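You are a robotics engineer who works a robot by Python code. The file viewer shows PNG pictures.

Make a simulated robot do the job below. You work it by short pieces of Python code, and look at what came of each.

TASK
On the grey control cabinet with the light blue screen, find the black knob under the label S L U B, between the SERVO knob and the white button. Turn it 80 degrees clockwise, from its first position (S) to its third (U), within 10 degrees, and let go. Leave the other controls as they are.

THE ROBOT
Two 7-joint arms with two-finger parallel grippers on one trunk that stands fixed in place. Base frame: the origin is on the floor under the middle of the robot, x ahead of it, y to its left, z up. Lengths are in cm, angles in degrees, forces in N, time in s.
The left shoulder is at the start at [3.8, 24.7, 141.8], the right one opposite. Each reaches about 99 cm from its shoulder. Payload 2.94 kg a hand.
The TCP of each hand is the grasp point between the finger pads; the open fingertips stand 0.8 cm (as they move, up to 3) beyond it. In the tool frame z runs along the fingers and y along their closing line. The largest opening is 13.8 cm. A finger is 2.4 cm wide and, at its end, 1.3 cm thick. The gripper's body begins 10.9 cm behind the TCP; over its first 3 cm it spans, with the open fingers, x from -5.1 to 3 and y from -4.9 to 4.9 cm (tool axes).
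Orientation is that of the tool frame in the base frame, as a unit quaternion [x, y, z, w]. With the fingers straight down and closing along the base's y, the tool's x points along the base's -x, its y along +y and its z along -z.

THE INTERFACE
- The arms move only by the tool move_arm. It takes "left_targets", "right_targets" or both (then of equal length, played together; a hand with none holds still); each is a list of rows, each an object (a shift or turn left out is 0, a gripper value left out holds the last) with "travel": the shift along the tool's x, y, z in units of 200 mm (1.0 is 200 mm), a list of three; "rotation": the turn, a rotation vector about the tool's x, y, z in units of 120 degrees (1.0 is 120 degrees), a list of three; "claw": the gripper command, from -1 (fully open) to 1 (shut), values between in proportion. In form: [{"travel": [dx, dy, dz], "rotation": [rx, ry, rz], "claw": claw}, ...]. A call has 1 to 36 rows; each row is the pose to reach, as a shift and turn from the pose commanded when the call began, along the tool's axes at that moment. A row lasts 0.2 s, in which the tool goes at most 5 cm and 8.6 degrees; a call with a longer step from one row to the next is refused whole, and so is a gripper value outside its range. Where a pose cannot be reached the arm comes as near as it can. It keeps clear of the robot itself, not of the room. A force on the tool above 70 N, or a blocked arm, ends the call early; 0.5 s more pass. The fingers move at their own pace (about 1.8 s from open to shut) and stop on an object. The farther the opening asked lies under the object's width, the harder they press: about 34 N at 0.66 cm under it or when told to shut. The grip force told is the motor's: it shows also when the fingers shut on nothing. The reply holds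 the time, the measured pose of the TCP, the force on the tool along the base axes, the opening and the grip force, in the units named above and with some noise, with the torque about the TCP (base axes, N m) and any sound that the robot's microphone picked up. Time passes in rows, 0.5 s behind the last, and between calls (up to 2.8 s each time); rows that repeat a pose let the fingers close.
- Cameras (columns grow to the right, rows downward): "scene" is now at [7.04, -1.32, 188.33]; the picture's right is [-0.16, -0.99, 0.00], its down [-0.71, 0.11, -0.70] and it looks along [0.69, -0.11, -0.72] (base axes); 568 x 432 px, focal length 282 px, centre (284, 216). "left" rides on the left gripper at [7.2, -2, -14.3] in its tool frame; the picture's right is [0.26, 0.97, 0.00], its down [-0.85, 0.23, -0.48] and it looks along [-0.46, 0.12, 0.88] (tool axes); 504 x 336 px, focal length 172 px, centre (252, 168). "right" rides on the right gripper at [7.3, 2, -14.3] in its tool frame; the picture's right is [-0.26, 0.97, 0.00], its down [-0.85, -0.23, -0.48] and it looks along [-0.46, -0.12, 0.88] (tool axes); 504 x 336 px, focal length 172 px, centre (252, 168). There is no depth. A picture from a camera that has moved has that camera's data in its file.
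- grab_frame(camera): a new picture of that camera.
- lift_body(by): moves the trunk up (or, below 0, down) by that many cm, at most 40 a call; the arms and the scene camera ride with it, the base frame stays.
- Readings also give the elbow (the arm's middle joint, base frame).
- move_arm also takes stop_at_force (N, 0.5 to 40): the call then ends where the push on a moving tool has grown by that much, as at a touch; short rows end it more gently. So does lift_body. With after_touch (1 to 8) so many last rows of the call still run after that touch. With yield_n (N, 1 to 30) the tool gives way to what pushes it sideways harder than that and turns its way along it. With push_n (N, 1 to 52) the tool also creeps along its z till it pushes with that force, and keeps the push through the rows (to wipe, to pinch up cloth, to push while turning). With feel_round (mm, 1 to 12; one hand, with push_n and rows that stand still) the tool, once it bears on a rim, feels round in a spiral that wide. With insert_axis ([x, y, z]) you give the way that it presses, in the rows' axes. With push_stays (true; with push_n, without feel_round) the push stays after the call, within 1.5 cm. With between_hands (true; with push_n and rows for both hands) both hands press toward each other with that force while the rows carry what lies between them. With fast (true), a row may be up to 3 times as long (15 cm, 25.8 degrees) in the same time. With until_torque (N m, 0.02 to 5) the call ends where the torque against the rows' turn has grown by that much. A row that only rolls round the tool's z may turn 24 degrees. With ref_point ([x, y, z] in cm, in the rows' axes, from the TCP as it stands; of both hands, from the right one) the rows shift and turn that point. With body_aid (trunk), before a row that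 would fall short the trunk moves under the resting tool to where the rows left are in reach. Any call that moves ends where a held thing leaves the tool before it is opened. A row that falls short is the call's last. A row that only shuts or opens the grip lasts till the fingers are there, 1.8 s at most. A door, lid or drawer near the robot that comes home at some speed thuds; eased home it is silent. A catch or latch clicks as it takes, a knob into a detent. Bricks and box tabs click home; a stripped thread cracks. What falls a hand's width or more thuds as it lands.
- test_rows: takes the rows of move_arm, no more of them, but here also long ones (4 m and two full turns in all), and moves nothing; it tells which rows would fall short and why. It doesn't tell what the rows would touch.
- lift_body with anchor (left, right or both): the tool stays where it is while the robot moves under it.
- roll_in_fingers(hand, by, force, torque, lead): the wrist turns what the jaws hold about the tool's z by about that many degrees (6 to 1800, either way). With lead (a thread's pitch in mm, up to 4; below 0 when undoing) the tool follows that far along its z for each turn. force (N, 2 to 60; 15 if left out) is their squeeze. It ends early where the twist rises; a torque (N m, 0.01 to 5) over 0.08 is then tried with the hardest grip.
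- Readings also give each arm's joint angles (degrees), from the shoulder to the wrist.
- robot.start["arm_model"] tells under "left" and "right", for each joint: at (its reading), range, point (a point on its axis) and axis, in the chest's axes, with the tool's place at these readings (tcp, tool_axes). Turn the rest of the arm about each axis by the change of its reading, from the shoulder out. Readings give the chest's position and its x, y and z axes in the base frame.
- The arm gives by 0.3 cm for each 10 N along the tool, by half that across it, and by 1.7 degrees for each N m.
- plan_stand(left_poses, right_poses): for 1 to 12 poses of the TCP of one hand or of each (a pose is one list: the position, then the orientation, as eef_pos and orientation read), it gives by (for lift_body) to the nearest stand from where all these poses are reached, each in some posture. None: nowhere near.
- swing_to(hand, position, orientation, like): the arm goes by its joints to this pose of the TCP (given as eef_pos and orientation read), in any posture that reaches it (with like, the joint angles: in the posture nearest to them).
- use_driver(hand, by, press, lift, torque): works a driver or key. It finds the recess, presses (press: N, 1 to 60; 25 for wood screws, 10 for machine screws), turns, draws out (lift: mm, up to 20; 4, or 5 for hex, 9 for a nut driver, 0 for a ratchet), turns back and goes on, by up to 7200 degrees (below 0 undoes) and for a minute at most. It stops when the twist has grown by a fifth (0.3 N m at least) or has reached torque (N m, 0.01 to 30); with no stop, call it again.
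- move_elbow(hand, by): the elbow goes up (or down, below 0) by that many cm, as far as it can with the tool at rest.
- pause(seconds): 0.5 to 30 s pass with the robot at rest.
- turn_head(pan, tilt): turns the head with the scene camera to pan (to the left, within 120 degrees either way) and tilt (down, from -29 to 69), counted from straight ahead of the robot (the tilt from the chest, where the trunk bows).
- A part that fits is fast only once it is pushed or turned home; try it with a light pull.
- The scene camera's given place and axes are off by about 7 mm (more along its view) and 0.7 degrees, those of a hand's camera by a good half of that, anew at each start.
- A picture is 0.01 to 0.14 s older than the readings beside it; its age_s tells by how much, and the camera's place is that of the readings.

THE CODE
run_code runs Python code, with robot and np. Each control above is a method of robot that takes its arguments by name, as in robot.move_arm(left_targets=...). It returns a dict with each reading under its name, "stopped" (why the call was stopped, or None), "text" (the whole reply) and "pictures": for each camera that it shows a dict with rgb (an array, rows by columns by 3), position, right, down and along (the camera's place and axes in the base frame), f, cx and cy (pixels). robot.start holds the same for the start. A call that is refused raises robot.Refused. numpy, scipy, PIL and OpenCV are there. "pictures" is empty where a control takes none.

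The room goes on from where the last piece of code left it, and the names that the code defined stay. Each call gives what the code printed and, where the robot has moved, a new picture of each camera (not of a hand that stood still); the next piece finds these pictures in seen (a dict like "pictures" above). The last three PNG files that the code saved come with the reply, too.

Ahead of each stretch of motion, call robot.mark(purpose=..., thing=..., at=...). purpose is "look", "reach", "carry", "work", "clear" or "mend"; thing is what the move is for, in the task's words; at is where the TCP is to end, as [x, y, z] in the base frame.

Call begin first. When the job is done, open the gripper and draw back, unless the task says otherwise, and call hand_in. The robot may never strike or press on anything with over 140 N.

Request:
begin()

```text
The code runs in /workdir/runs/start0.
clock: 0.0
left_eef_pos: [48.26, 32.43, 117.57]
left_orientation: [0.0, 1.0, 0.001, 0.001]
left_contact_force: [0.1, -0.2, -0.7]
left_ft_torque: [-0.01, 0.0, -0.01]
left_opening: 13.81
left_finger_force: 0.0
left_joint angles: [47.8, 72.0, -38.0, 124.9, 87.9, -100.2, 59.7]
left_elbow: [22.92, 56.64, 137.24]
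right_eef_pos: [35.38, -2.57, 120.8]
right_orientation: [0.001, 1.0, 0.0, -0.001]
right_contact_force: [-0.3, 0.5, -0.6]
right_ft_torque: [-0.03, -0.01, -0.01]
right_opening: 13.81
right_finger_force: 0.0
right_joint angles: [70.0, 32.5, -50.3, 115.8, -95.8, 111.3, -88.5]
right_elbow: [39.29, -34.76, 134.21]
trunk travel left (down, up): [-58.2, 15.2]
chest position: [0.25, 0.11, 141.13]
chest axes: [[1.0, -0.0004, -0.006], [0.0004, 1.0, -0.0002], [0.006, 0.0002, 1.0]]
head pan, tilt: [-9.0, 45.7]
at 0 s; pictures: scene, right, left
```

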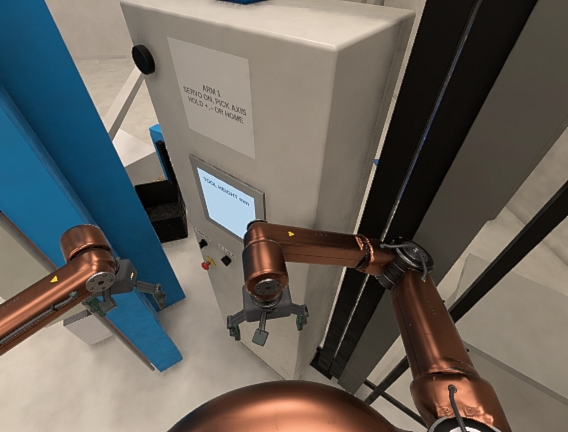

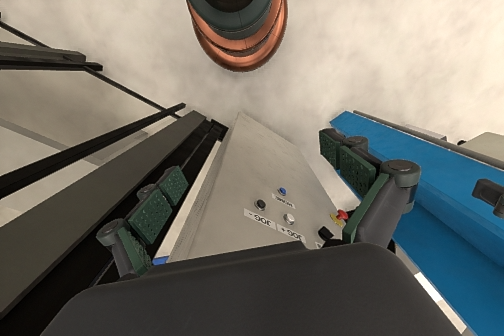

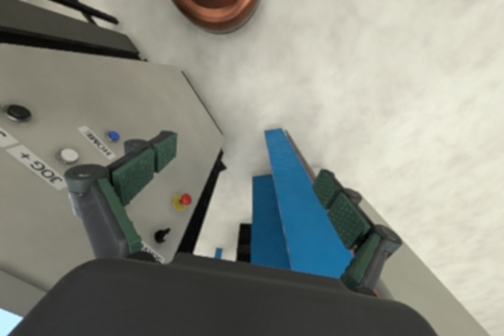

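```python
from PIL import Image
import pickle
st=robot.start
print(st.keys())
for k,p in st['pictures'].items():
    print(k,{a:(b if a!='rgb' else b.shape) for a,b in p.items()})
def up(p,name,box=None,s=3):
    im=Image.fromarray(np.asarray(p['rgb']).astype('uint8'))
    if box: im=im.crop(box)
    im=im.resize((im.width*s,im.height*s),Image.BICUBIC); im.save(name)
P0=st['pictures']
up(P0['scene'],'a.png',(170,140,330,360),5)
up(P0['right'],'b.png',(220,160,380,270),7)
up(P0['left'],'c.png',(0,80,240,300),4)
print(st['arm_model'])
```

```text
dict_keys(['stopped', 'text', 'clock', 'left_eef_pos', 'left_orientation', 'left_contact_force', 'left_ft_torque', 'left_opening', 'left_finger_force', 'left_joint angles', 'left_elbow', 'right_eef_pos', 'right_orientation', 'right_contact_force', 'right_ft_torque', 'right_opening', 'right_finger_force', 'right_joint angles', 'right_elbow', 'trunk travel left (down, up)', 'chest position', 'chest axes', 'head pan, tilt', 'pictures', 'arm_model'])
scene {'position': array([  7.04,  -1.32, 188.33]), 'right': array([-1.576e-01, -9.875e-01,  3.000e-04]), 'down': array([-0.7073,  0.1127, -0.6979]), 'along': array([ 0.6892, -0.1102, -0.7162]), 'f': 282.0, 'cx': 284.0, 'cy': 216.0, 'age_s': 0.031, 'rgb': (432, 568, 3)}
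right {'position': array([ 28.09,  -0.56, 135.21]), 'right': array([2.619e-01, 9.651e-01, 5.000e-04]), 'down': array([ 0.8479, -0.2303,  0.4775]), 'along': array([ 0.461 , -0.1247, -0.8786]), 'f': 172.0, 'cx': 252.0, 'cy': 168.0, 'age_s': 0.021, 'rgb': (336, 504, 3)}
left {'position': array([ 41.06,  30.49, 131.86]), 'right': array([-0.261 ,  0.9653, -0.0013]), 'down': array([0.8493, 0.2303, 0.4751]), 'along': array([ 0.4589,  0.1229, -0.88  ]), 'f': 172.0, 'cx': 252.0, 'cy': 168.0, 'age_s': 0.041, 'rgb': (336, 504, 3)}
{'left': {'at': [47.79, 72.0, -38.03, 124.94, 87.9, -100.17, 59.71], 'range': [[-66.0, 170.0], [-23.0, 147.0], [-147.0, 147.0], [2.0, 144.0], [-164.0, 164.0], [-115.0, 115.0], [-172.0, 172.0]], 'point': [[1.96, 17.46, 0.02], [3.58, 24.64, 0.71], [8.37, 34.7, -0.73], [22.42, 56.86, -3.68], [30.64, 49.04, -1.79], [47.93, 32.36, 2.46], [47.96, 32.36, -3.04]], 'axis': [[0.0001, -0.9553, -0.2957], [0.6716, -0.2191, 0.7078], [-0.4268, -0.8952, 0.128], [0.0632, -0.1707, -0.9833], [-0.4951, 0.8501, -0.1794], [-0.8636, -0.5041, -0.0053], [-0.0061, -0.0002, 1.0]], 'slides': [False, False, False, False, False, False, False], 'tcp': [48.09, 32.36, -23.24], 'tool_axes': [[-1.0, 0.0003, -0.0061], [0.0003, 1.0, 0.0002], [0.0061, 0.0002, -1.0]]}, 'right': {'at': [70.01, 32.49, -50.26, 115.81, -95.75, 111.29, -88.48], 'range': [[-66.0, 170.0], [-23.0, 147.0], [-147.0, 147.0], [2.0, 144.0], [-164.0, 164.0], [-115.0, 115.0], [-172.0, 172.0]], 'point': [[1.96, -17.53, 0.01], [4.01, -24.49, 1.38], [14.2, -28.42, -1.28], [39.25, -34.84, -6.57], [42.11, -24.34, -2.83], [34.95, -2.62, 5.67], [34.98, -2.62, 0.17]], 'axis': [[-0.0001, -0.9554, 0.2953], [-0.3416, -0.2775, -0.898], [0.9065, -0.3495, -0.2368], [0.104, -0.3588, 0.9276], [-0.0263, 0.9314, 0.3632], [-0.9996, -0.0259, -0.006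], [0.006, 0.0003, -1.0]], 'slides': [False, False, False, False, False, False, False], 'tcp': [35.1, -2.61, -20.03], 'tool_axes': [[-1.0, 0.0006, -0.006], [0.0006, 1.0, 0.0003], [0.006, 0.0003, -1.0]]}}
at 0 s; pictures: a.png, b.png, c.png
```

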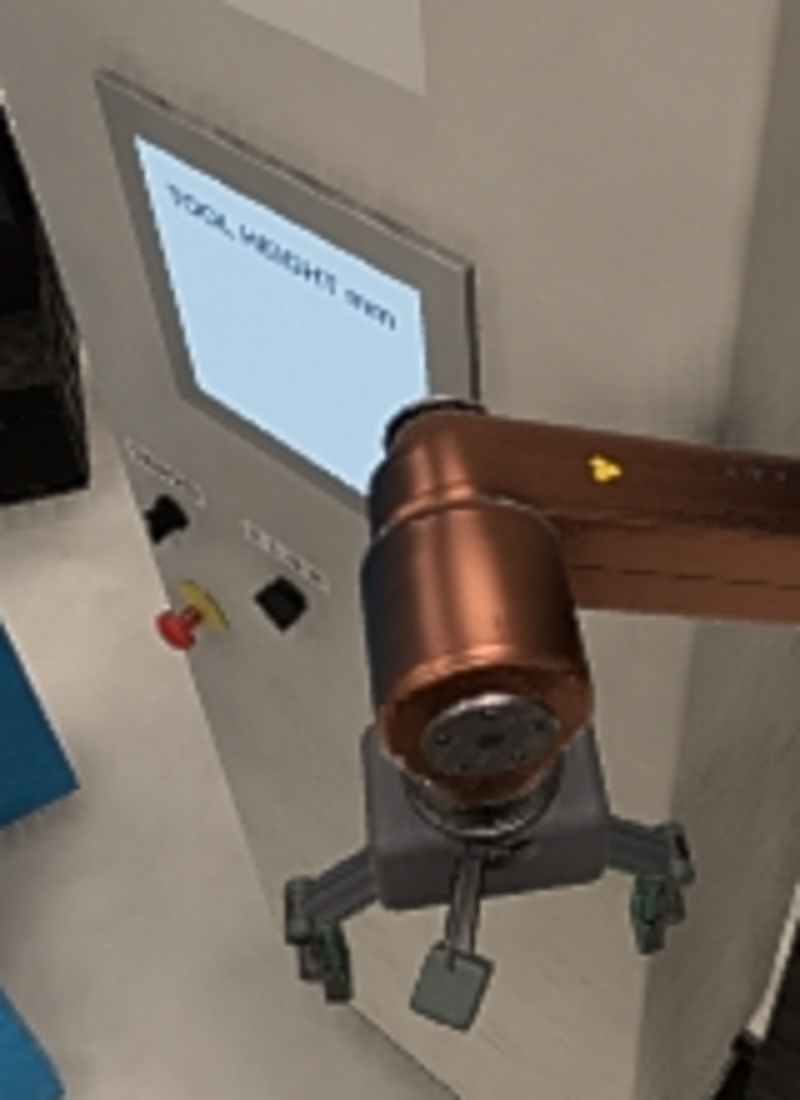

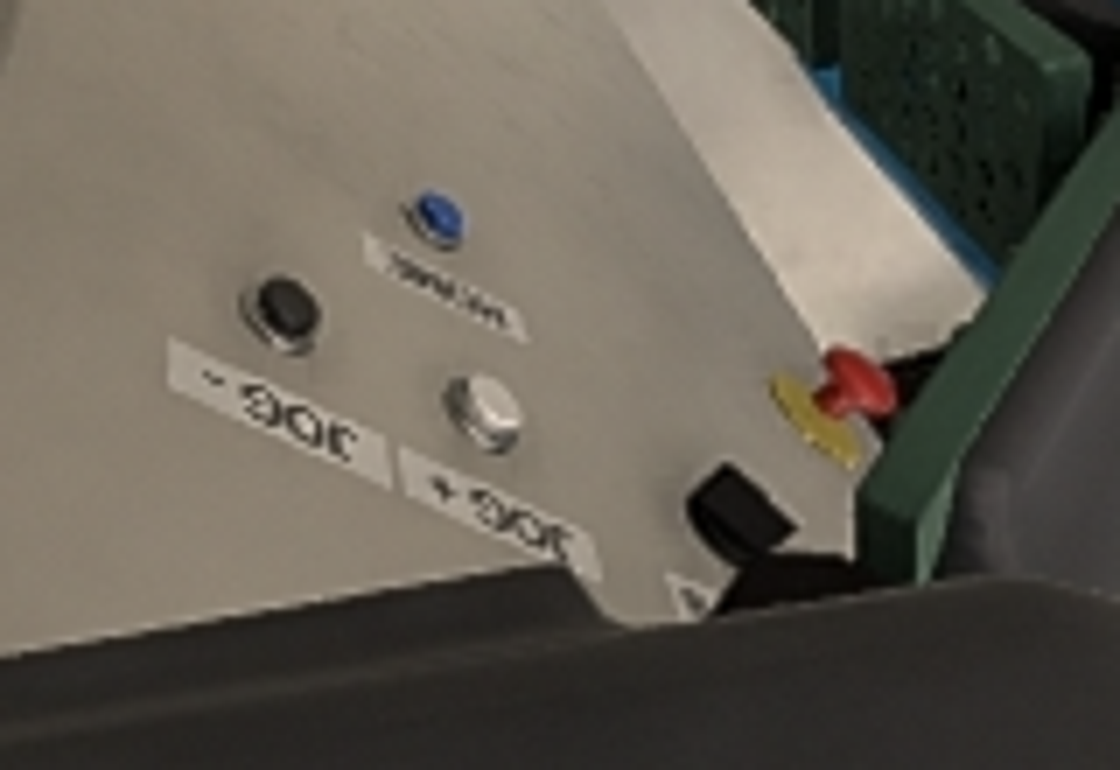

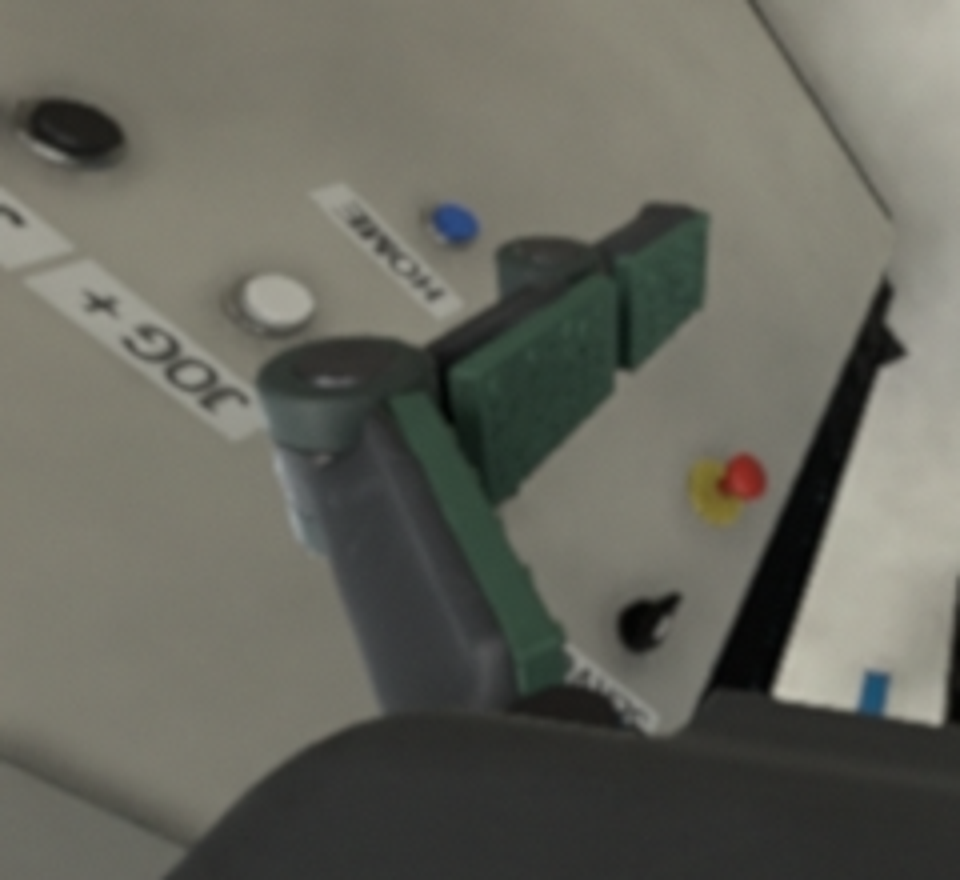

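```python
np.set_printoptions(precision=3,suppress=True)
def ray(p,u,v):
    d=np.array(p['along'])+np.array(p['right'])*(u-p['cx'])/p['f']+np.array(p['down'])*(v-p['cy'])/p['f']
    return np.array(p['position'],float),d/np.linalg.norm(d)
def tri(rs):
    A=sum(np.eye(3)-np.outer(d,d) for o,d in rs); b=sum((np.eye(3)-np.outer(d,d))@o for o,d in rs)
    x=np.linalg.solve(A,b)
    return x,[round(float(np.linalg.norm(np.cross(x-o,d))),2) for o,d in rs]
def proj(p,X):
    d=np.array(X)-p['position']; z=d@p['along']
    return np.array([p['cx']+p['f']*(d@p['right'])/z,p['cy']+p['f']*(d@p['down'])/z])
S=lambda u,v:ray(P0['scene'],170+u/5,140+v/5)
Rr=lambda u,v:ray(P0['right'],220+u/7,160+v/7)
L=lambda u,v:ray(P0['left'],u/4,80+v/4)
pts={'red':[S(176,629),Rr(860,381),L(744,477)],'yellow':[S(204,606),Rr(815,420),L(718,492)],
'white':[Rr(494,402),L(278,301)],'black':[Rr(287,308),L(77,128)],'blue':[Rr(438,214),L(454,223)],
'slub':[S(281,603),Rr(740,515)],'servo':[S(166,518),L(647,622)],
'j+1':[Rr(398,447),L(84,258)],'j+2':[Rr(405,494),L(22,281)],'j+3':[Rr(603,584),L(236,441)],
'h1':[Rr(363,232),L(338,182)],'h2':[Rr(366,262),L(310,196)],'h3':[Rr(530,343),L(443,318)],'h4':[Rr(518,313),L(466,303)],'j-':[Rr(389,440),L(76,248)]}
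X={}
for k,r in pts.items():
    X[k],e=tri(r); print(k,X[k],e)
Q=np.array([X[k] for k in ['yellow','j+1','j+2','j+3','h1','h2','h3','h4','j-']])
c=Q.mean(0);u,s,vt=np.linalg.svd(Q-c);print(c,s,vt[2])
u,s,vt=np.linalg.svd((Q-c)[:,:2]);print(s,vt)
up(P0['scene'],'a.png',None,2)
```

```text
red [78.732 19.759 89.6  ] [0.77, 0.61, 0.31]
yellow [81.255 17.664 89.097] [0.75, 0.65, 0.25]
white [ 62.853   0.545 101.823] [0.27, 0.27]
black [ 56.389  -5.892 101.794] [0.24, 0.24]
blue [62.953  0.301 89.704] [0.29, 0.29]
slub [ 71.231   9.695 101.54 ] [0.57, 0.57]
servo [ 78.878  18.537 103.628] [0.03, 0.03]
j+1 [ 60.267  -3.081 105.41 ] [0.2, 0.2]
j+2 [ 60.429  -3.125 107.367] [0.26, 0.26]
j+3 [ 66.703   2.692 107.25 ] [0.22, 0.22]
h1 [60.211 -3.058 93.4  ] [0.26, 0.26]
h2 [60.553 -3.173 95.06 ] [0.3, 0.3]
h3 [66.582  2.859 95.103] [0.16, 0.16]
h4 [66.593  2.773 93.046] [0.13, 0.13]
j- [ 59.914  -3.318 105.353] [0.2, 0.2]
[64.723  1.137 99.01 ] [30.637 15.257  0.489] [ 0.701 -0.713 -0.004]
[27.501  0.494] [[-0.712 -0.702]
 [ 0.702 -0.712]]
at 0 s; pictures: a.png
```

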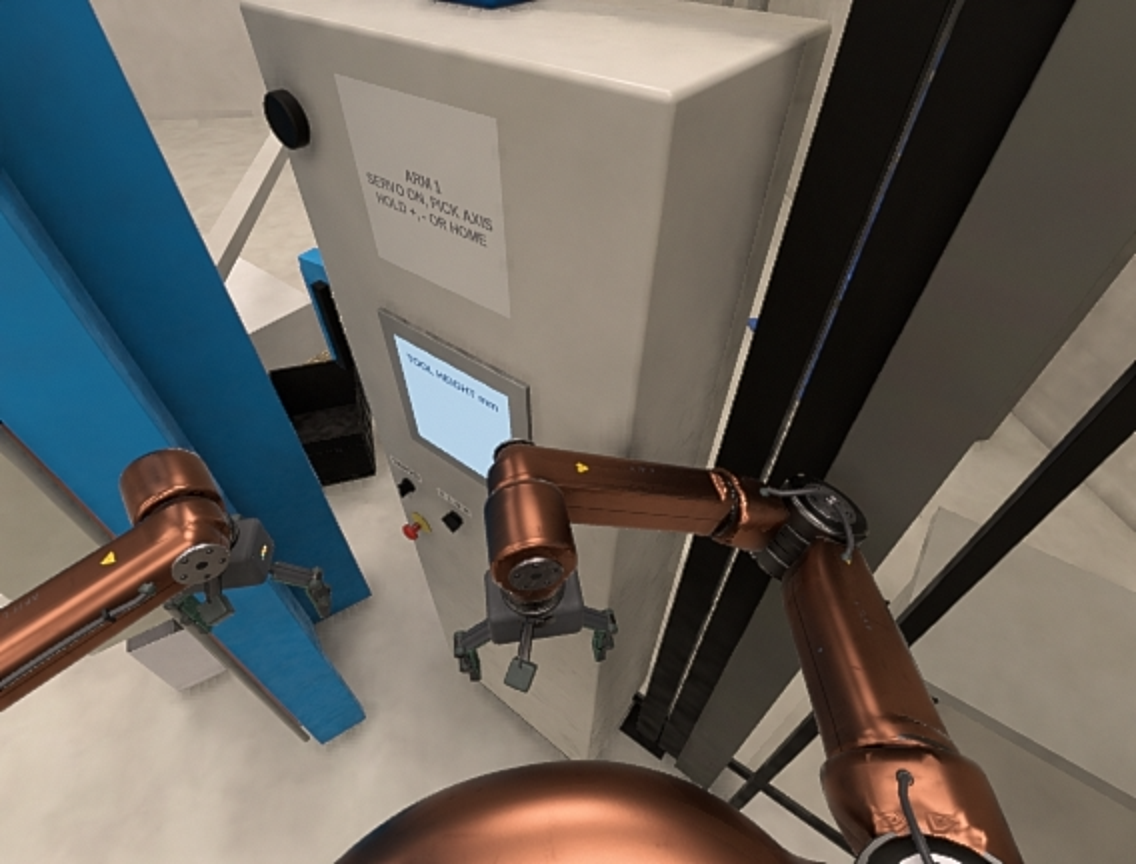

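```python
from scipy.spatial.transform import Rotation as R, Slerp
def onz(r,z=0):
    o,d=r; return o+d*(z-o[2])/d[2]
for uv in [(362,717),(322,743),(370,595),(315,620),(585,760),(480,683),(375,474),(322,485),(305,740)]:
    print(uv,onz(ray(P0['scene'],uv[0]/2,uv[1]/2)))
for uv in [(265,131),(281,128),(253,176),(272,175),(183,67),(223,135)]:
    print(uv,onz(ray(P0['left'],*uv)))
up(P0['left'],'a.png',None,2);up(P0['right'],'b.png',None,2)
up(P0['scene'],'c.png',(190,220,250,280),14)
```

```text
(362, 717) [75.635 52.843 -0.   ]
(322, 743) [69.965 64.126  0.   ]
(370, 595) [117.845  53.875   0.   ]
(315, 620) [111.058  72.177   0.   ]
(585, 760) [ 52.88  -13.811   0.   ]
(480, 683) [80.223 15.926  0.   ]
(375, 474) [176.295  56.559   0.   ]
(322, 485) [173.587  78.43    0.   ]
(305, 740) [71.638 69.352  0.   ]
(265, 131) [75.488 50.131  0.   ]
(281, 128) [69.993 61.381  0.   ]
(253, 176) [117.431  51.889   0.   ]
(272, 175) [112.     67.945   0.   ]
(183, 67) [ 48.446 -14.991   0.   ]
(223, 135) [87.229 19.077  0.   ]
at 0 s; pictures: a.png, b.png, c.png
```

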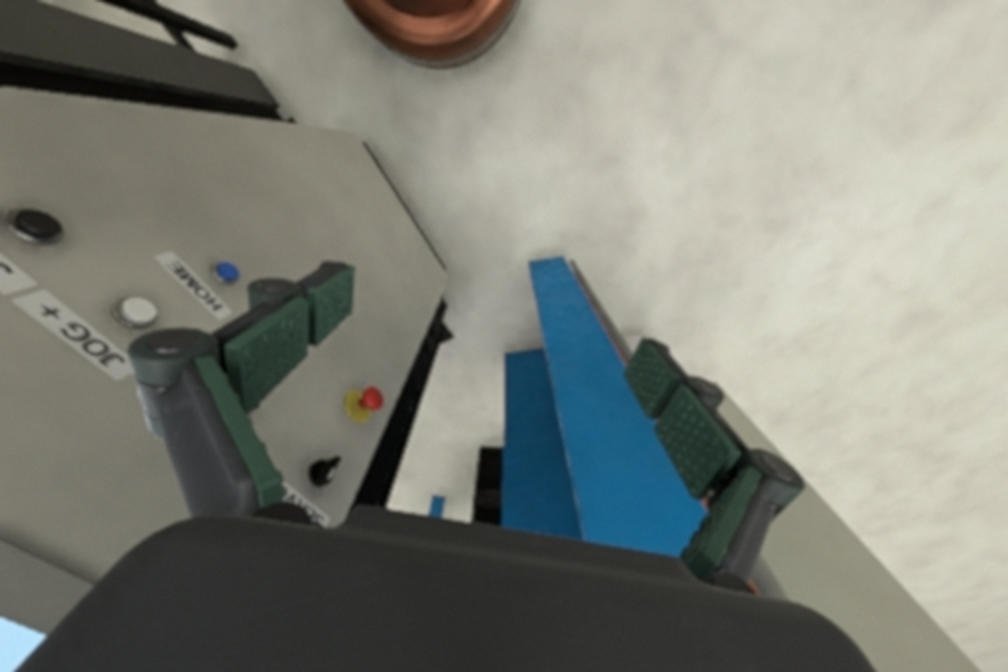

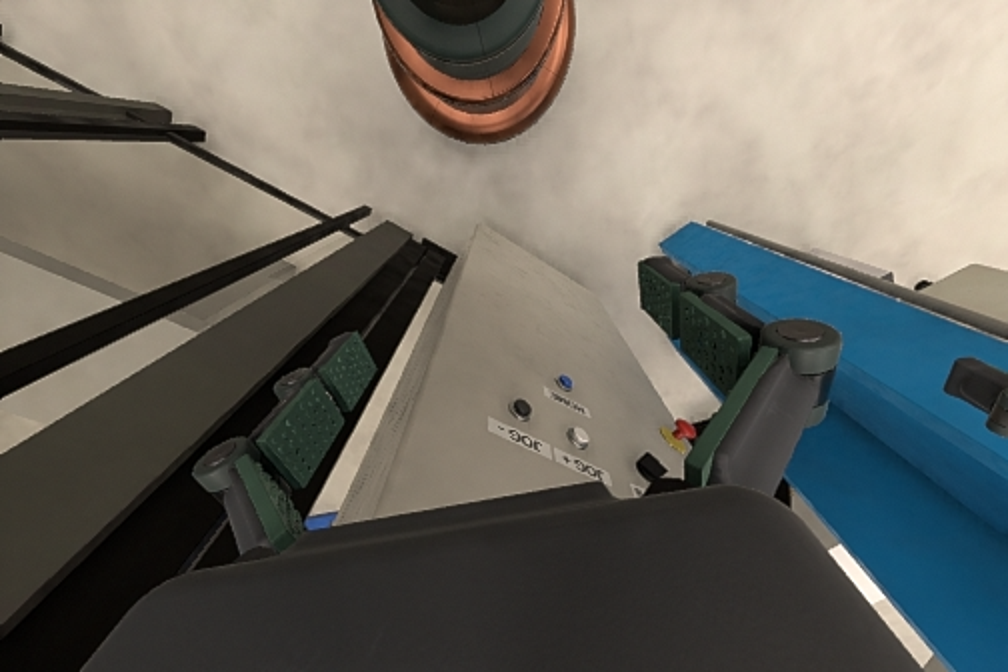

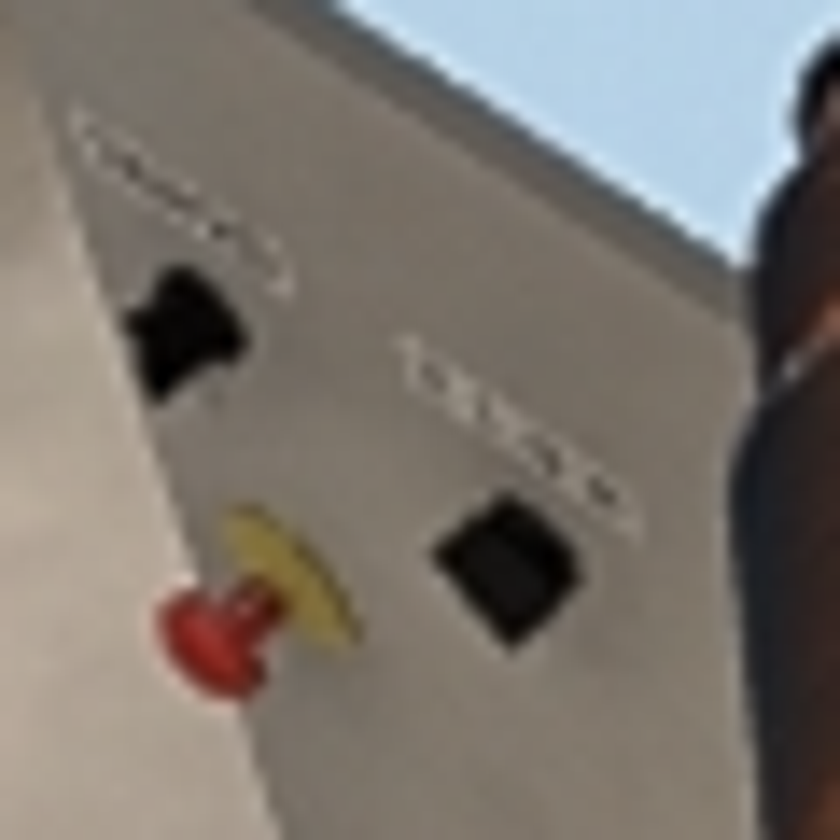

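```python
a=np.array([0.702,-0.712,0]);a/=np.linalg.norm(a);upv=np.array([0,0,1.]);rt=np.cross(a,upv)
S2=lambda u,v:ray(P0['scene'],190+u/14,220+v/14)
e1,r1=tri([S2(432,553),Rr(797,528)]);e2,r2=tri([S2(512,652),Rr(727,461)])
print(e1,r1,e2,r2)
pc=lambda x:np.array([(x-c)@rt,x[2],-(x-c)@a])
for k in X: print(k,pc(X[k]))
print(pc(e1),pc(e2))
def onpl(r,h):
    o,d=r; return o+d*((c-h*a-o)@a)/(d@a)
for h in (2.5,3,3.5):
  for A,B in [(S2(432,553),S2(512,652)),(Rr(797,528),Rr(727,461))]:
    p,q=pc(onpl(A,h)),pc(onpl(B,h)); print(h,p,q,np.degrees(np.arctan2(*(p-q)[:2])),np.linalg.norm(p-q))
def ori(th):
    x=np.sin(np.radians(th))*rt+np.cos(np.radians(th))*upv
    return R.from_matrix(np.column_stack([x,np.cross(a,x),a]))
def rows(p0,R0,p1,R1,n,c0=None,c1=None,ease=True):
    out=[];rv=(R0.inv()*R1).as_rotvec(degrees=True)
    for i in range(1,n+1):
        t=i/n; s=(1-np.cos(np.pi*t))/2 if ease else t
        r={'travel':(R0.inv().apply((np.array(p1)-p0)*s)/20).tolist(),'rotation':(rv*s/120).tolist()}
        if c1 is not None: r['claw']=float(c0+(c1-c0)*t)
        out.append(r)
    return out
claw=lambda w:1-2*w/13.8
p0=np.array(st['left_eef_pos']);R0=R.from_quat(st['left_orientation'])
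K=np.array([71.2,9.7,101.7])
pre=K-9*a
rw=rows(p0,R0,pre,ori(120),20,-1,claw(6))
print(pre,robot.test_rows(left_targets=rw)['text'])
rw2=rw+[rows(p0,R0,K,ori(t),1)[0] for t in (120,140,160,180,200)]
print(robot.test_rows(left_targets=rw2)['text'])
```

```text
[ 71.453  11.55  102.378] [0.55, 0.55] [ 69.374   9.739 100.388] [0.59, 0.59]
red [-23.05   89.6     3.425]
yellow [-23.376  89.097   0.162]
white [  1.747 101.823   0.891]
black [ 10.869 101.794   0.846]
blue [ 1.847 89.704  0.647]
slub [-10.643 101.54    1.525]
servo [-22.296 103.628   2.452]
j+1 [  6.134 105.41    0.125]
j+2 [  6.051 107.367  -0.02 ]
j+3 [ -2.502 107.25   -0.283]
h1 [ 6.158 93.4    0.181]
h2 [ 5.995 95.06  -0.141]
h3 [-2.533 95.103 -0.078]
h4 [-2.48  93.046 -0.148]
j- [  6.552 105.353   0.203]
[-12.103 102.378   2.69 ] [ -9.352 100.388   2.86 ]
2.5 [-13.407 100.667   2.5  ] [-10.926  98.155   2.5  ] -44.65405508009123 3.531146225707252
2.5 [-11.325 102.88    2.5  ] [ -8.821 100.683   2.5  ] -48.73667934557781 3.3315948193712512
3 [-12.632 101.876   3.   ] [-10.185  99.399   3.   ] -44.654055080091155 3.482439409749656
3 [-10.448 103.614   3.   ] [ -8.001 101.467   3.   ] -48.73667934557779 3.255915353934637
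3.5 [-11.857 103.085   3.5  ] [ -9.444 100.643   3.5  ] -44.65405508009135 3.433732593792056
3.5 [ -9.571 104.349   3.5  ] [ -7.181 102.251   3.5  ] -48.736679345577954 3.1802358884980118
[ 64.881  16.109 101.7  ] every row is in reach
every row is in reach
at 0 s; pictures: scene
```

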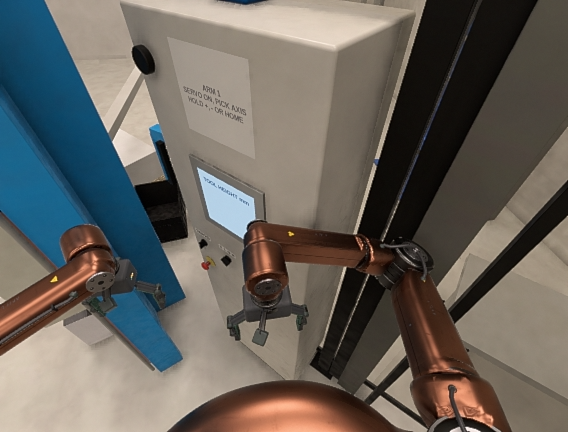

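```python
pre=K-7*a
robot.mark(purpose="reach",thing="black knob under the label S L U B",at=pre.tolist())
rw=rows(p0,R0,pre,ori(130),20,-1,claw(5))
r1=robot.move_arm(left_targets=rw)
print(r1['text'])
cmd_p,cmd_R=pre.copy(),ori(130)
P1={k:robot.grab_frame(camera=k)['pictures'][k] for k in ('left','right','scene')}
up(P1['left'],'a.png',None,2)
```

```text
clock: 4.6
left_eef_pos: [66.19, 14.5, 101.65]
left_orientation: [-0.031, 0.706, -0.525, 0.474]
left_contact_force: [-0.6, -0.3, 0.6]
left_ft_torque: [0.0, -0.04, 0.0]
left_opening: 4.93
left_finger_force: 0.1
left_joint angles: [13.4, 27.5, -15.7, 87.9, 114.5, -28.7, -33.4]
left_elbow: [14.03, 40.97, 109.1]
right_eef_pos: [35.42, -2.55, 120.78]
right_orientation: [0.001, 1.0, 0.0, -0.001]
right_contact_force: [-0.6, 0.0, 0.1]
right_ft_torque: [-0.02, 0.01, -0.03]
right_opening: 13.81
right_finger_force: 0.1
right_joint angles: [70.1, 32.5, -50.2, 115.7, -95.7, 111.3, -88.5]
right_elbow: [39.45, -34.82, 134.46]
left joints allow a turn about the tool's z of: [140.0, -240.0]
trunk travel left (down, up): [-58.2, 15.2]
chest position: [0.25, 0.11, 141.08]
chest axes: [[1.0, 0.0, -0.0061], [0.0, 1.0, -0.0002], [0.0061, 0.0002, 1.0]]
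head pan, tilt: [-9.0, 45.7]
at 5 s; pictures: scene, left, a.png
```

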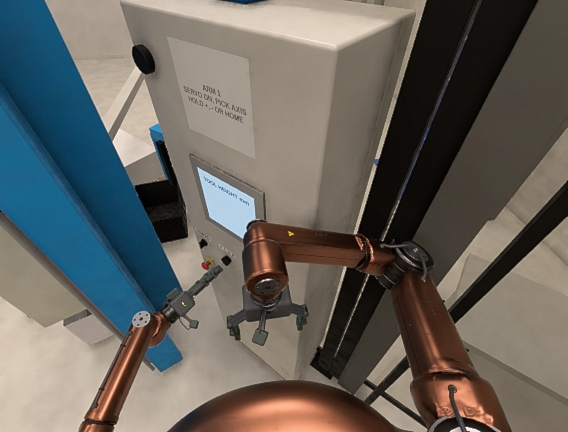

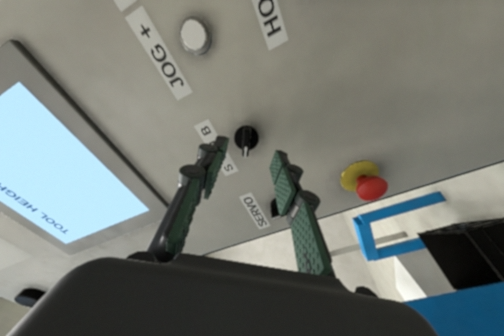

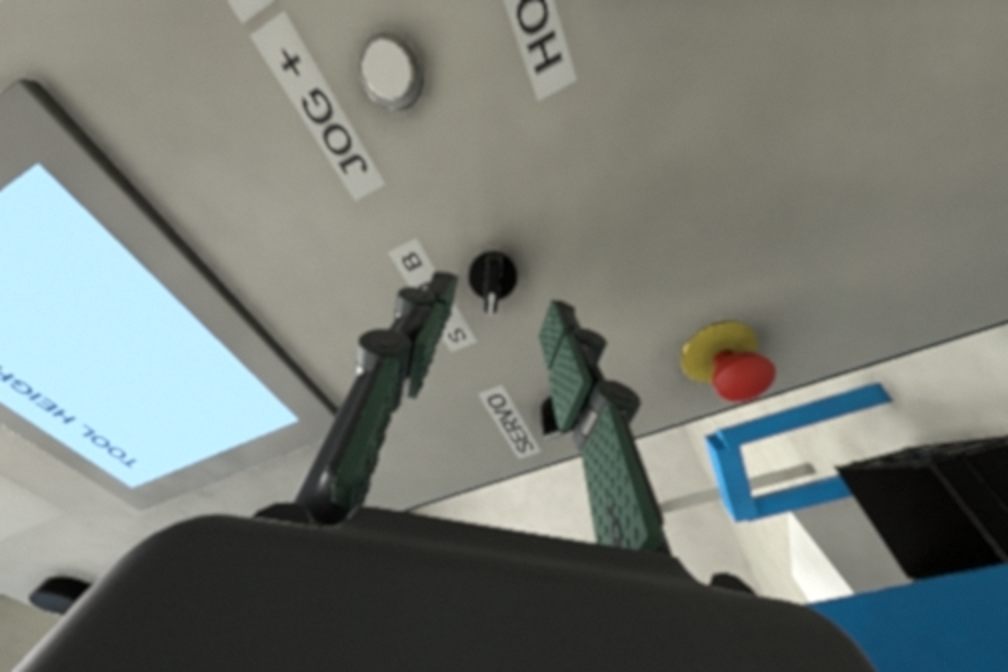

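```python
def avg(cam,n=6):
    ps=[robot.grab_frame(camera=cam)['pictures'][cam] for i in range(n)]
    p=dict(ps[-1]); p['rgb']=np.mean([q['rgb'] for q in ps],0)
    for k in ('position','right','down','along'): p[k]=np.mean([q[k] for q in ps],0)
    return p
P1={k:avg(k) for k in ('left','right','scene')}
def gam(p,g=0.6):
    q=dict(p); q['rgb']=255*(np.asarray(p['rgb'],float)/255)**g; return q
up(gam(P1['left']),'a.png',(206,110,296,180),12)
up(P1['left'],'b.png',(100,0,400,240),4)
up(gam(P1['right']),'c.png',(300,190,370,260),14)
print({k:v for k,v in P1['left'].items() if k!='rgb'})
```

```text
{'position': array([51.53, 19.92, 98.57]), 'right': array([ 0.296,  0.291, -0.91 ]), 'down': array([0.237, 0.9  , 0.365]), 'along': array([ 0.925, -0.324,  0.197]), 'f': 172.0, 'cx': 252.0, 'cy': 168.0, 'age_s': 0.051}
at 5 s; pictures: a.png, b.png, c.png
```

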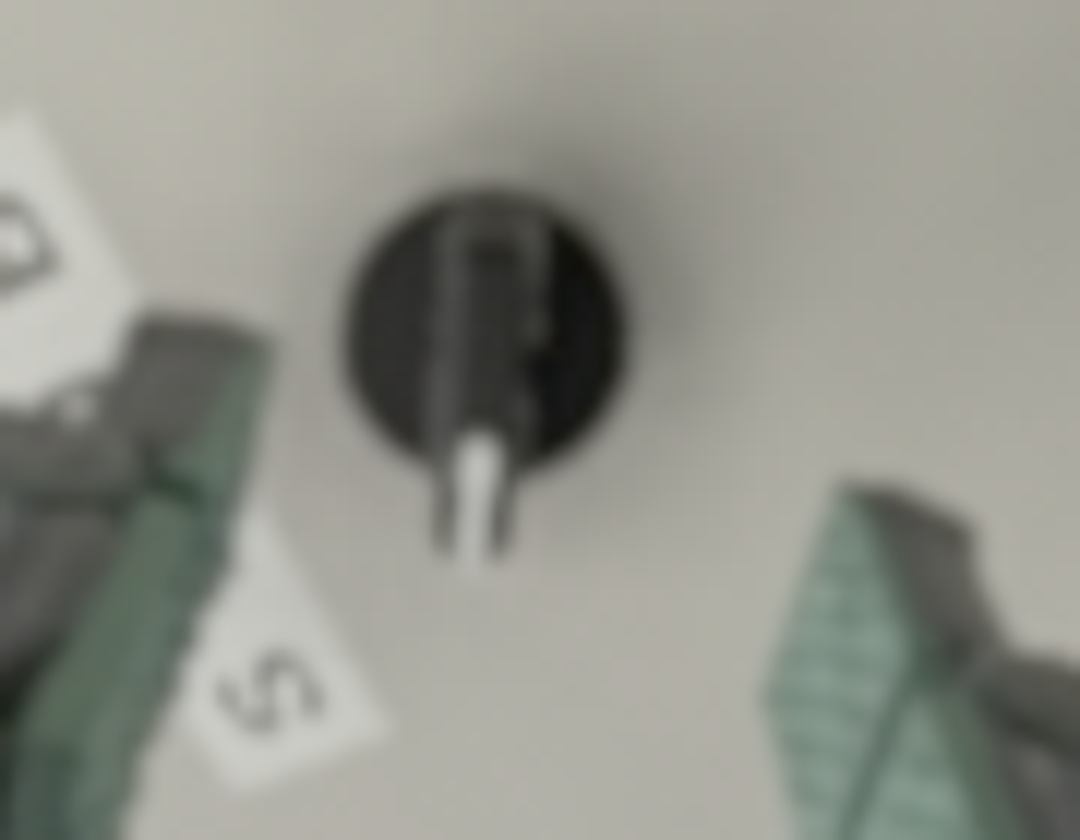

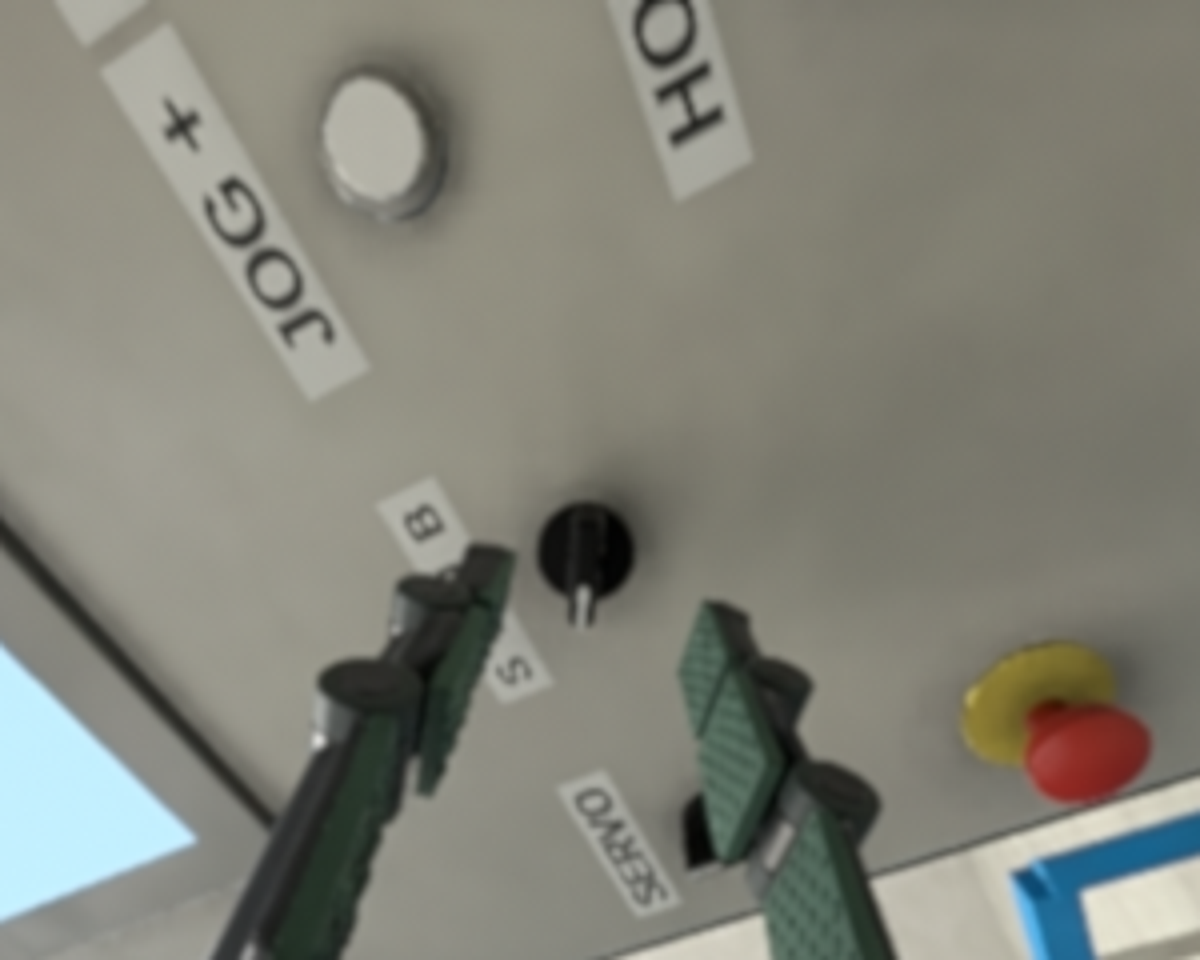

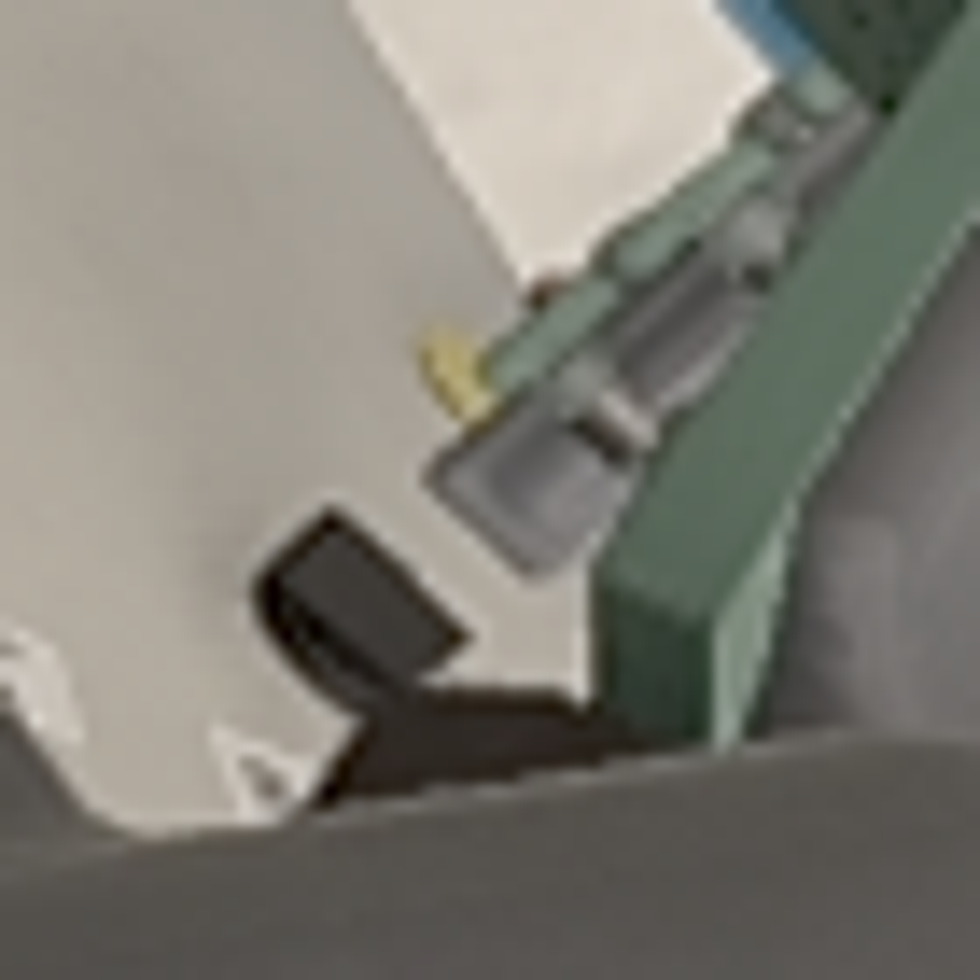

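```python
from scipy.optimize import least_squares
views={'S':('scene',P0['scene']),'R':('right',P0['right']),'L':('left',P0['left']),'M':('left',P1['left']),'R1':('right',P1['right'])}
s_=lambda u,v:('S',170+u/5,140+v/5); s2=lambda u,v:('S',190+u/14,220+v/14)
r_=lambda u,v:('R',220+u/7,160+v/7); r2=lambda u,v:('R1',300+u/14,190+v/14)
l_=lambda u,v:('L',u/4,80+v/4); m_=lambda u,v:('M',100+u/4,v/4); m2=lambda u,v:('M',206+u/12,110+v/12); m3=lambda u,v:('M',u/2,v/2)
obs={'red':[s_(176,629),r_(860,381),l_(744,477),m_(1088,754)],
'yellow':[s_(204,606),r_(815,420),l_(718,492),m_(1039,704)],
'white':[r_(494,402),l_(278,301),m_(374,140)],'black':[r_(287,308),l_(77,128)],'blue':[r_(438,214),l_(454,223)],
'j+1':[r_(398,447),l_(84,258),m_(168,21)],'j+2':[r_(405,494),l_(22,281),m_(101,70)],'j+3':[r_(603,584),l_(236,441),m_(313,403)],
'j+4':[r_(590,534),m_(371,370)],
'h1':[r_(363,232),l_(338,182)],'h2':[r_(366,262),l_(310,196)],'h3':[r_(530,343),l_(443,318),m_(678,203)],'h4':[r_(518,313),l_(466,303),m_(754,160)],'j-':[r_(389,440),l_(76,248)],
'j-2':[r_(394,491),l_(8,270),m_(89,48)],
'sl1':[r2(211,728),m_(433,476),s2(642,540)],'sl2':[m_(503,705),s2(395,335)],
'sv1':[m_(641,918),s2(66,105)],'sv2':[m_(603,769),s2(296,300)],
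'sc1':[s_(199,386),m3(135,488)],
'e1':[s2(432,553),r2(474,636),m2(450,562)],'e2':[s2(512,652),r2(331,505),m2(470,240)]}
plane=['j+1','j+2','j+3','j+4','h1','h2','h3','h4','j-','j-2','sl1','sl2','sv1','sv2']
names=list(obs); cams=['scene','right','left']
def adj(p,e):
    B=np.column_stack([p['right'],p['down'],p['along']]); B2=B@R.from_rotvec(e[3:],degrees=True).as_matrix()
    q=dict(p); q['position']=p['position']+B@e[:3]; q['right'],q['down'],q['along']=B2.T; return q
pm=np.array(r1['left_eef_pos']);Rm=R.from_quat(r1['left_orientation'])
x0=np.concatenate([np.zeros(18),[np.degrees(np.arctan2(a[1],a[0])),0,2.5]]+[tri([ray(views[w][1],u,v) for w,u,v in obs[k]])[0] for k in names])
tips=[((1.2,-2.47),m2(275,338)),((1.2,2.47),m2(842,480)),((-1.2,2.47),m2(762,690))]
def res(x,usetips=True):
    E={k:x[6*i:6*i+6] for i,k in enumerate(cams)}; V={k:adj(p,E[cn]) for k,(cn,p) in views.items()}
    an=np.array([np.cos(np.radians(x[18])),np.sin(np.radians(x[18])),0])
    o=list(x[:6]/[.5,.5,.8,.5,.5,.5])+list(x[6:18]/0.28)
    for i,k in enumerate(names):
        Y=x[21+3*i:24+3*i]
        for w,u,v in obs[k]: o+=list((proj(V[w],Y)-[u,v])/(1.2 if k[0]=='e' else 0.5))
        if k in plane:o.append(((Y-c)@an-x[19])/0.03)
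    for (tx,ty),(w,u,v) in tips: o+=list((proj(V[w],pm+Rm.apply([tx,ty,x[20]]))-[u,v])/(1.0 if usetips else 100))
    return np.array(o)
for ut in (False,True):
    so=least_squares(res,x0,args=(ut,),loss='soft_l1');x=so.x
    print(ut,so.cost,x[:18].reshape(3,6),x[18:21],so.fun[-6:])
    Y={k:x[21+3*i:24+3*i] for i,k in enumerate(names)}
    an=np.array([np.cos(np.radians(x[18])),np.sin(np.radians(x[18])),0]);rn=np.cross(an,upv);cn=c+x[19]*an
    pcn=lambda y:np.array([(y-cn)@rn,y[2],-(y-cn)@an])
    def onp(r,h):
        o,d=r; return o+d*((cn-h*an-o)@an)/(d@an)
    for k in ('white','black','e1','e2','sl1','sl2','j+1','j+4','j+2','j+3'): print(k,pcn(Y[k]))
    M=adj(P1['left'],x[12:18])
    for h in (0.3,0.6):
        kc=onp(ray(M,*m2(486,334)[1:]),h); print('base',h,kc,pcn(kc),Rm.inv().apply(kc-pm), np.linalg.norm(onp(ray(M,*m2(343,334)[1:]),h)-onp(ray(M,*m2(629,334)[1:]),h)))
    for h in (2.5,2.8,3.1):
        p,q=[pcn(onp(ray(M,*m2(*uv)[1:]),h)) for uv in ((472,562),(495,245))]; print(h,(p+q)/2,np.linalg.norm(p-q),np.degrees(np.arctan2(*(p-q)[:2])))
```

```text
False 36.860902222066215 [[-0.197 -0.072 -0.344  0.243  0.545 -0.349]
 [ 0.122  0.114 -0.057 -0.078  0.054 -0.213]
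 [-0.029 -0.16  -0.095 -0.018  0.043  0.32 ]] [-46.411  -0.384   2.944] [ 0.025 -0.001  0.007 -0.007  0.005  0.009]
white [  1.977 102.247   0.979]
black [ 10.935 102.147   0.7  ]
e1 [-11.38  103.238   2.579]
e2 [ -8.338 101.528   2.729]
sl1 [ -5.791 105.638  -0.004]
sl2 [-14.277 107.767   0.004]
j+1 [  6.245 105.651  -0.007]
j+4 [ -2.319 105.607   0.   ]
j+2 [  6.196 107.744   0.005]
j+3 [ -2.315 107.716  -0.003]
base 0.3 [ 71.503   8.536 102.21 ] [-10.012 102.21    0.3  ] [-0.041 -0.684  7.978] 3.1833588583049877
base 0.6 [ 71.229   8.689 102.16 ] [ -9.919 102.16    0.6  ] [ 0.058 -0.701  7.676] 3.1399922148224118
2.5 [-10.048 102.219   2.5  ] 3.449354743221591 -60.388901701277156
2.8 [ -9.945 102.163   2.8  ] 3.397149034951677 -60.388901701277426
3.1 [ -9.842 102.107   3.1  ] 3.344943326681773 -60.388901701277234
True 38.273841993648844 [[-0.2   -0.083 -0.369  0.273  0.501 -0.349]
 [ 0.165  0.119 -0.069 -0.087  0.079 -0.216]
 [ 0.095 -0.066 -0.076 -0.033  0.062  0.345]] [-46.381  -0.349   2.642] [ 0.88  -0.165 -0.187 -0.537 -0.379  1.347]
white [  1.847 102.174   0.983]
black [ 10.832 102.066   0.704]
e1 [-11.547 103.172   2.583]
e2 [ -8.497 101.456   2.735]
sl1 [ -5.941 105.576  -0.004]
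sl2 [-14.448 107.711   0.004]
j+1 [  6.128 105.585  -0.006]
j+4 [ -2.459 105.544  -0.   ]
j+2 [  6.08  107.684   0.005]
j+3 [ -2.455 107.66   -0.003]
base 0.3 [ 71.641   8.626 102.14 ] [-10.175 102.14    0.3  ] [-0.121 -0.526  8.01 ] 3.19216697514149
base 0.6 [ 71.367   8.779 102.09 ] [-10.082 102.09    0.6  ] [-0.022 -0.544  7.709] 3.148803939867839
2.5 [-10.213 102.151   2.5  ] 3.4596744853270898 -60.37554120870319
2.8 [-10.11  102.095   2.8  ] 3.407477880899501 -60.37554120870305
3.1 [-10.006 102.039   3.1  ] 3.355281276471903 -60.375541208703076
at 5 s; pictures: none, as the robot has not moved
```

```python
E={k:x[6*i:6*i+6] for i,k in enumerate(cams)}; V={k:adj(p,E[c_]) for k,(c_,p) in views.items()}
for k in names: print(k,[(w,(proj(V[w],Y[k])-[u,v]).round(1).tolist()) for w,u,v in obs[k]])
import cv2
def rect(p,h,cu=-10.1,cz=102.1,W=16,H=12,s=50):
    uu,zz=np.meshgrid(cu+(np.arange(W*s)+.5)/s-W/2,cz-((np.arange(H*s)+.5)/s-H/2))
    Pw=(cn*[1,1,0]-h*an)+uu[...,None]*rn+zz[...,None]*upv
    d=Pw-p['position'];z=d@p['along']
    return cv2.remap(np.asarray(p['rgb'],np.float32),(p['cx']+p['f']*(d@p['right'])/z-.5).astype('f4'),(p['cy']+p['f']*(d@p['down'])/z-.5).astype('f4'),cv2.INTER_CUBIC).clip(0,255).astype('uint8')
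Image.fromarray(rect(gam(V['M']),0,W=50,H=36,s=22)).save('a.png')
```

```text
red [('S', [0.0, 0.1]), ('R', [-0.1, -0.1]), ('L', [0.9, 0.1]), ('M', [-0.1, -0.1])]
yellow [('S', [0.1, -0.1]), ('R', [-0.1, -0.3]), ('L', [-0.4, 0.0]), ('M', [0.1, 0.2])]
white [('R', [0.0, 0.1]), ('L', [-0.1, -0.5]), ('M', [0.1, 0.1])]
black [('R', [0.0, -0.0]), ('L', [-0.0, 0.0])]
blue [('R', [-0.0, 0.2]), ('L', [0.1, -0.1])]
j+1 [('R', [-0.3, -0.2]), ('L', [0.3, 0.2]), ('M', [-0.3, 0.0])]
j+2 [('R', [0.1, 0.2]), ('L', [-0.2, -0.3]), ('M', [0.2, 0.0])]
j+3 [('R', [0.6, 0.2]), ('L', [0.2, 0.1]), ('M', [-0.1, -0.4])]
j+4 [('R', [0.2, 0.1]), ('M', [0.0, -0.1])]
h1 [('R', [-0.3, 0.1]), ('L', [0.1, 0.1])]
h2 [('R', [0.5, 0.2]), ('L', [0.0, -0.4])]
h3 [('R', [0.0, 0.3]), ('L', [-0.8, 0.5]), ('M', [0.3, -0.1])]
h4 [('R', [0.1, -0.2]), ('L', [-0.3, 0.3]), ('M', [0.1, -0.0])]
j- [('R', [-0.5, -0.1]), ('L', [0.0, 0.3])]
j-2 [('R', [-0.0, -0.1]), ('L', [0.1, -0.0]), ('M', [-0.1, 0.1])]
sl1 [('R1', [-0.1, -0.6]), ('M', [-0.1, 0.3]), ('S', [0.1, 0.1])]
sl2 [('M', [0.1, -0.0]), ('S', [0.2, -0.3])]
sv1 [('M', [-0.0, 0.1]), ('S', [0.1, 0.1])]
sv2 [('M', [-0.0, 0.1]), ('S', [0.0, 0.2])]
sc1 [('S', [-12.7, -0.0]), ('M', [-0.0, -0.3])]
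e1 [('S', [-0.2, -0.0]), ('R1', [0.4, 0.2]), ('M', [0.1, -0.3])]
e2 [('S', [0.3, 0.1]), ('R1', [0.3, 0.1]), ('M', [0.0, -0.0])]
at 5 s; pictures: a.png
```

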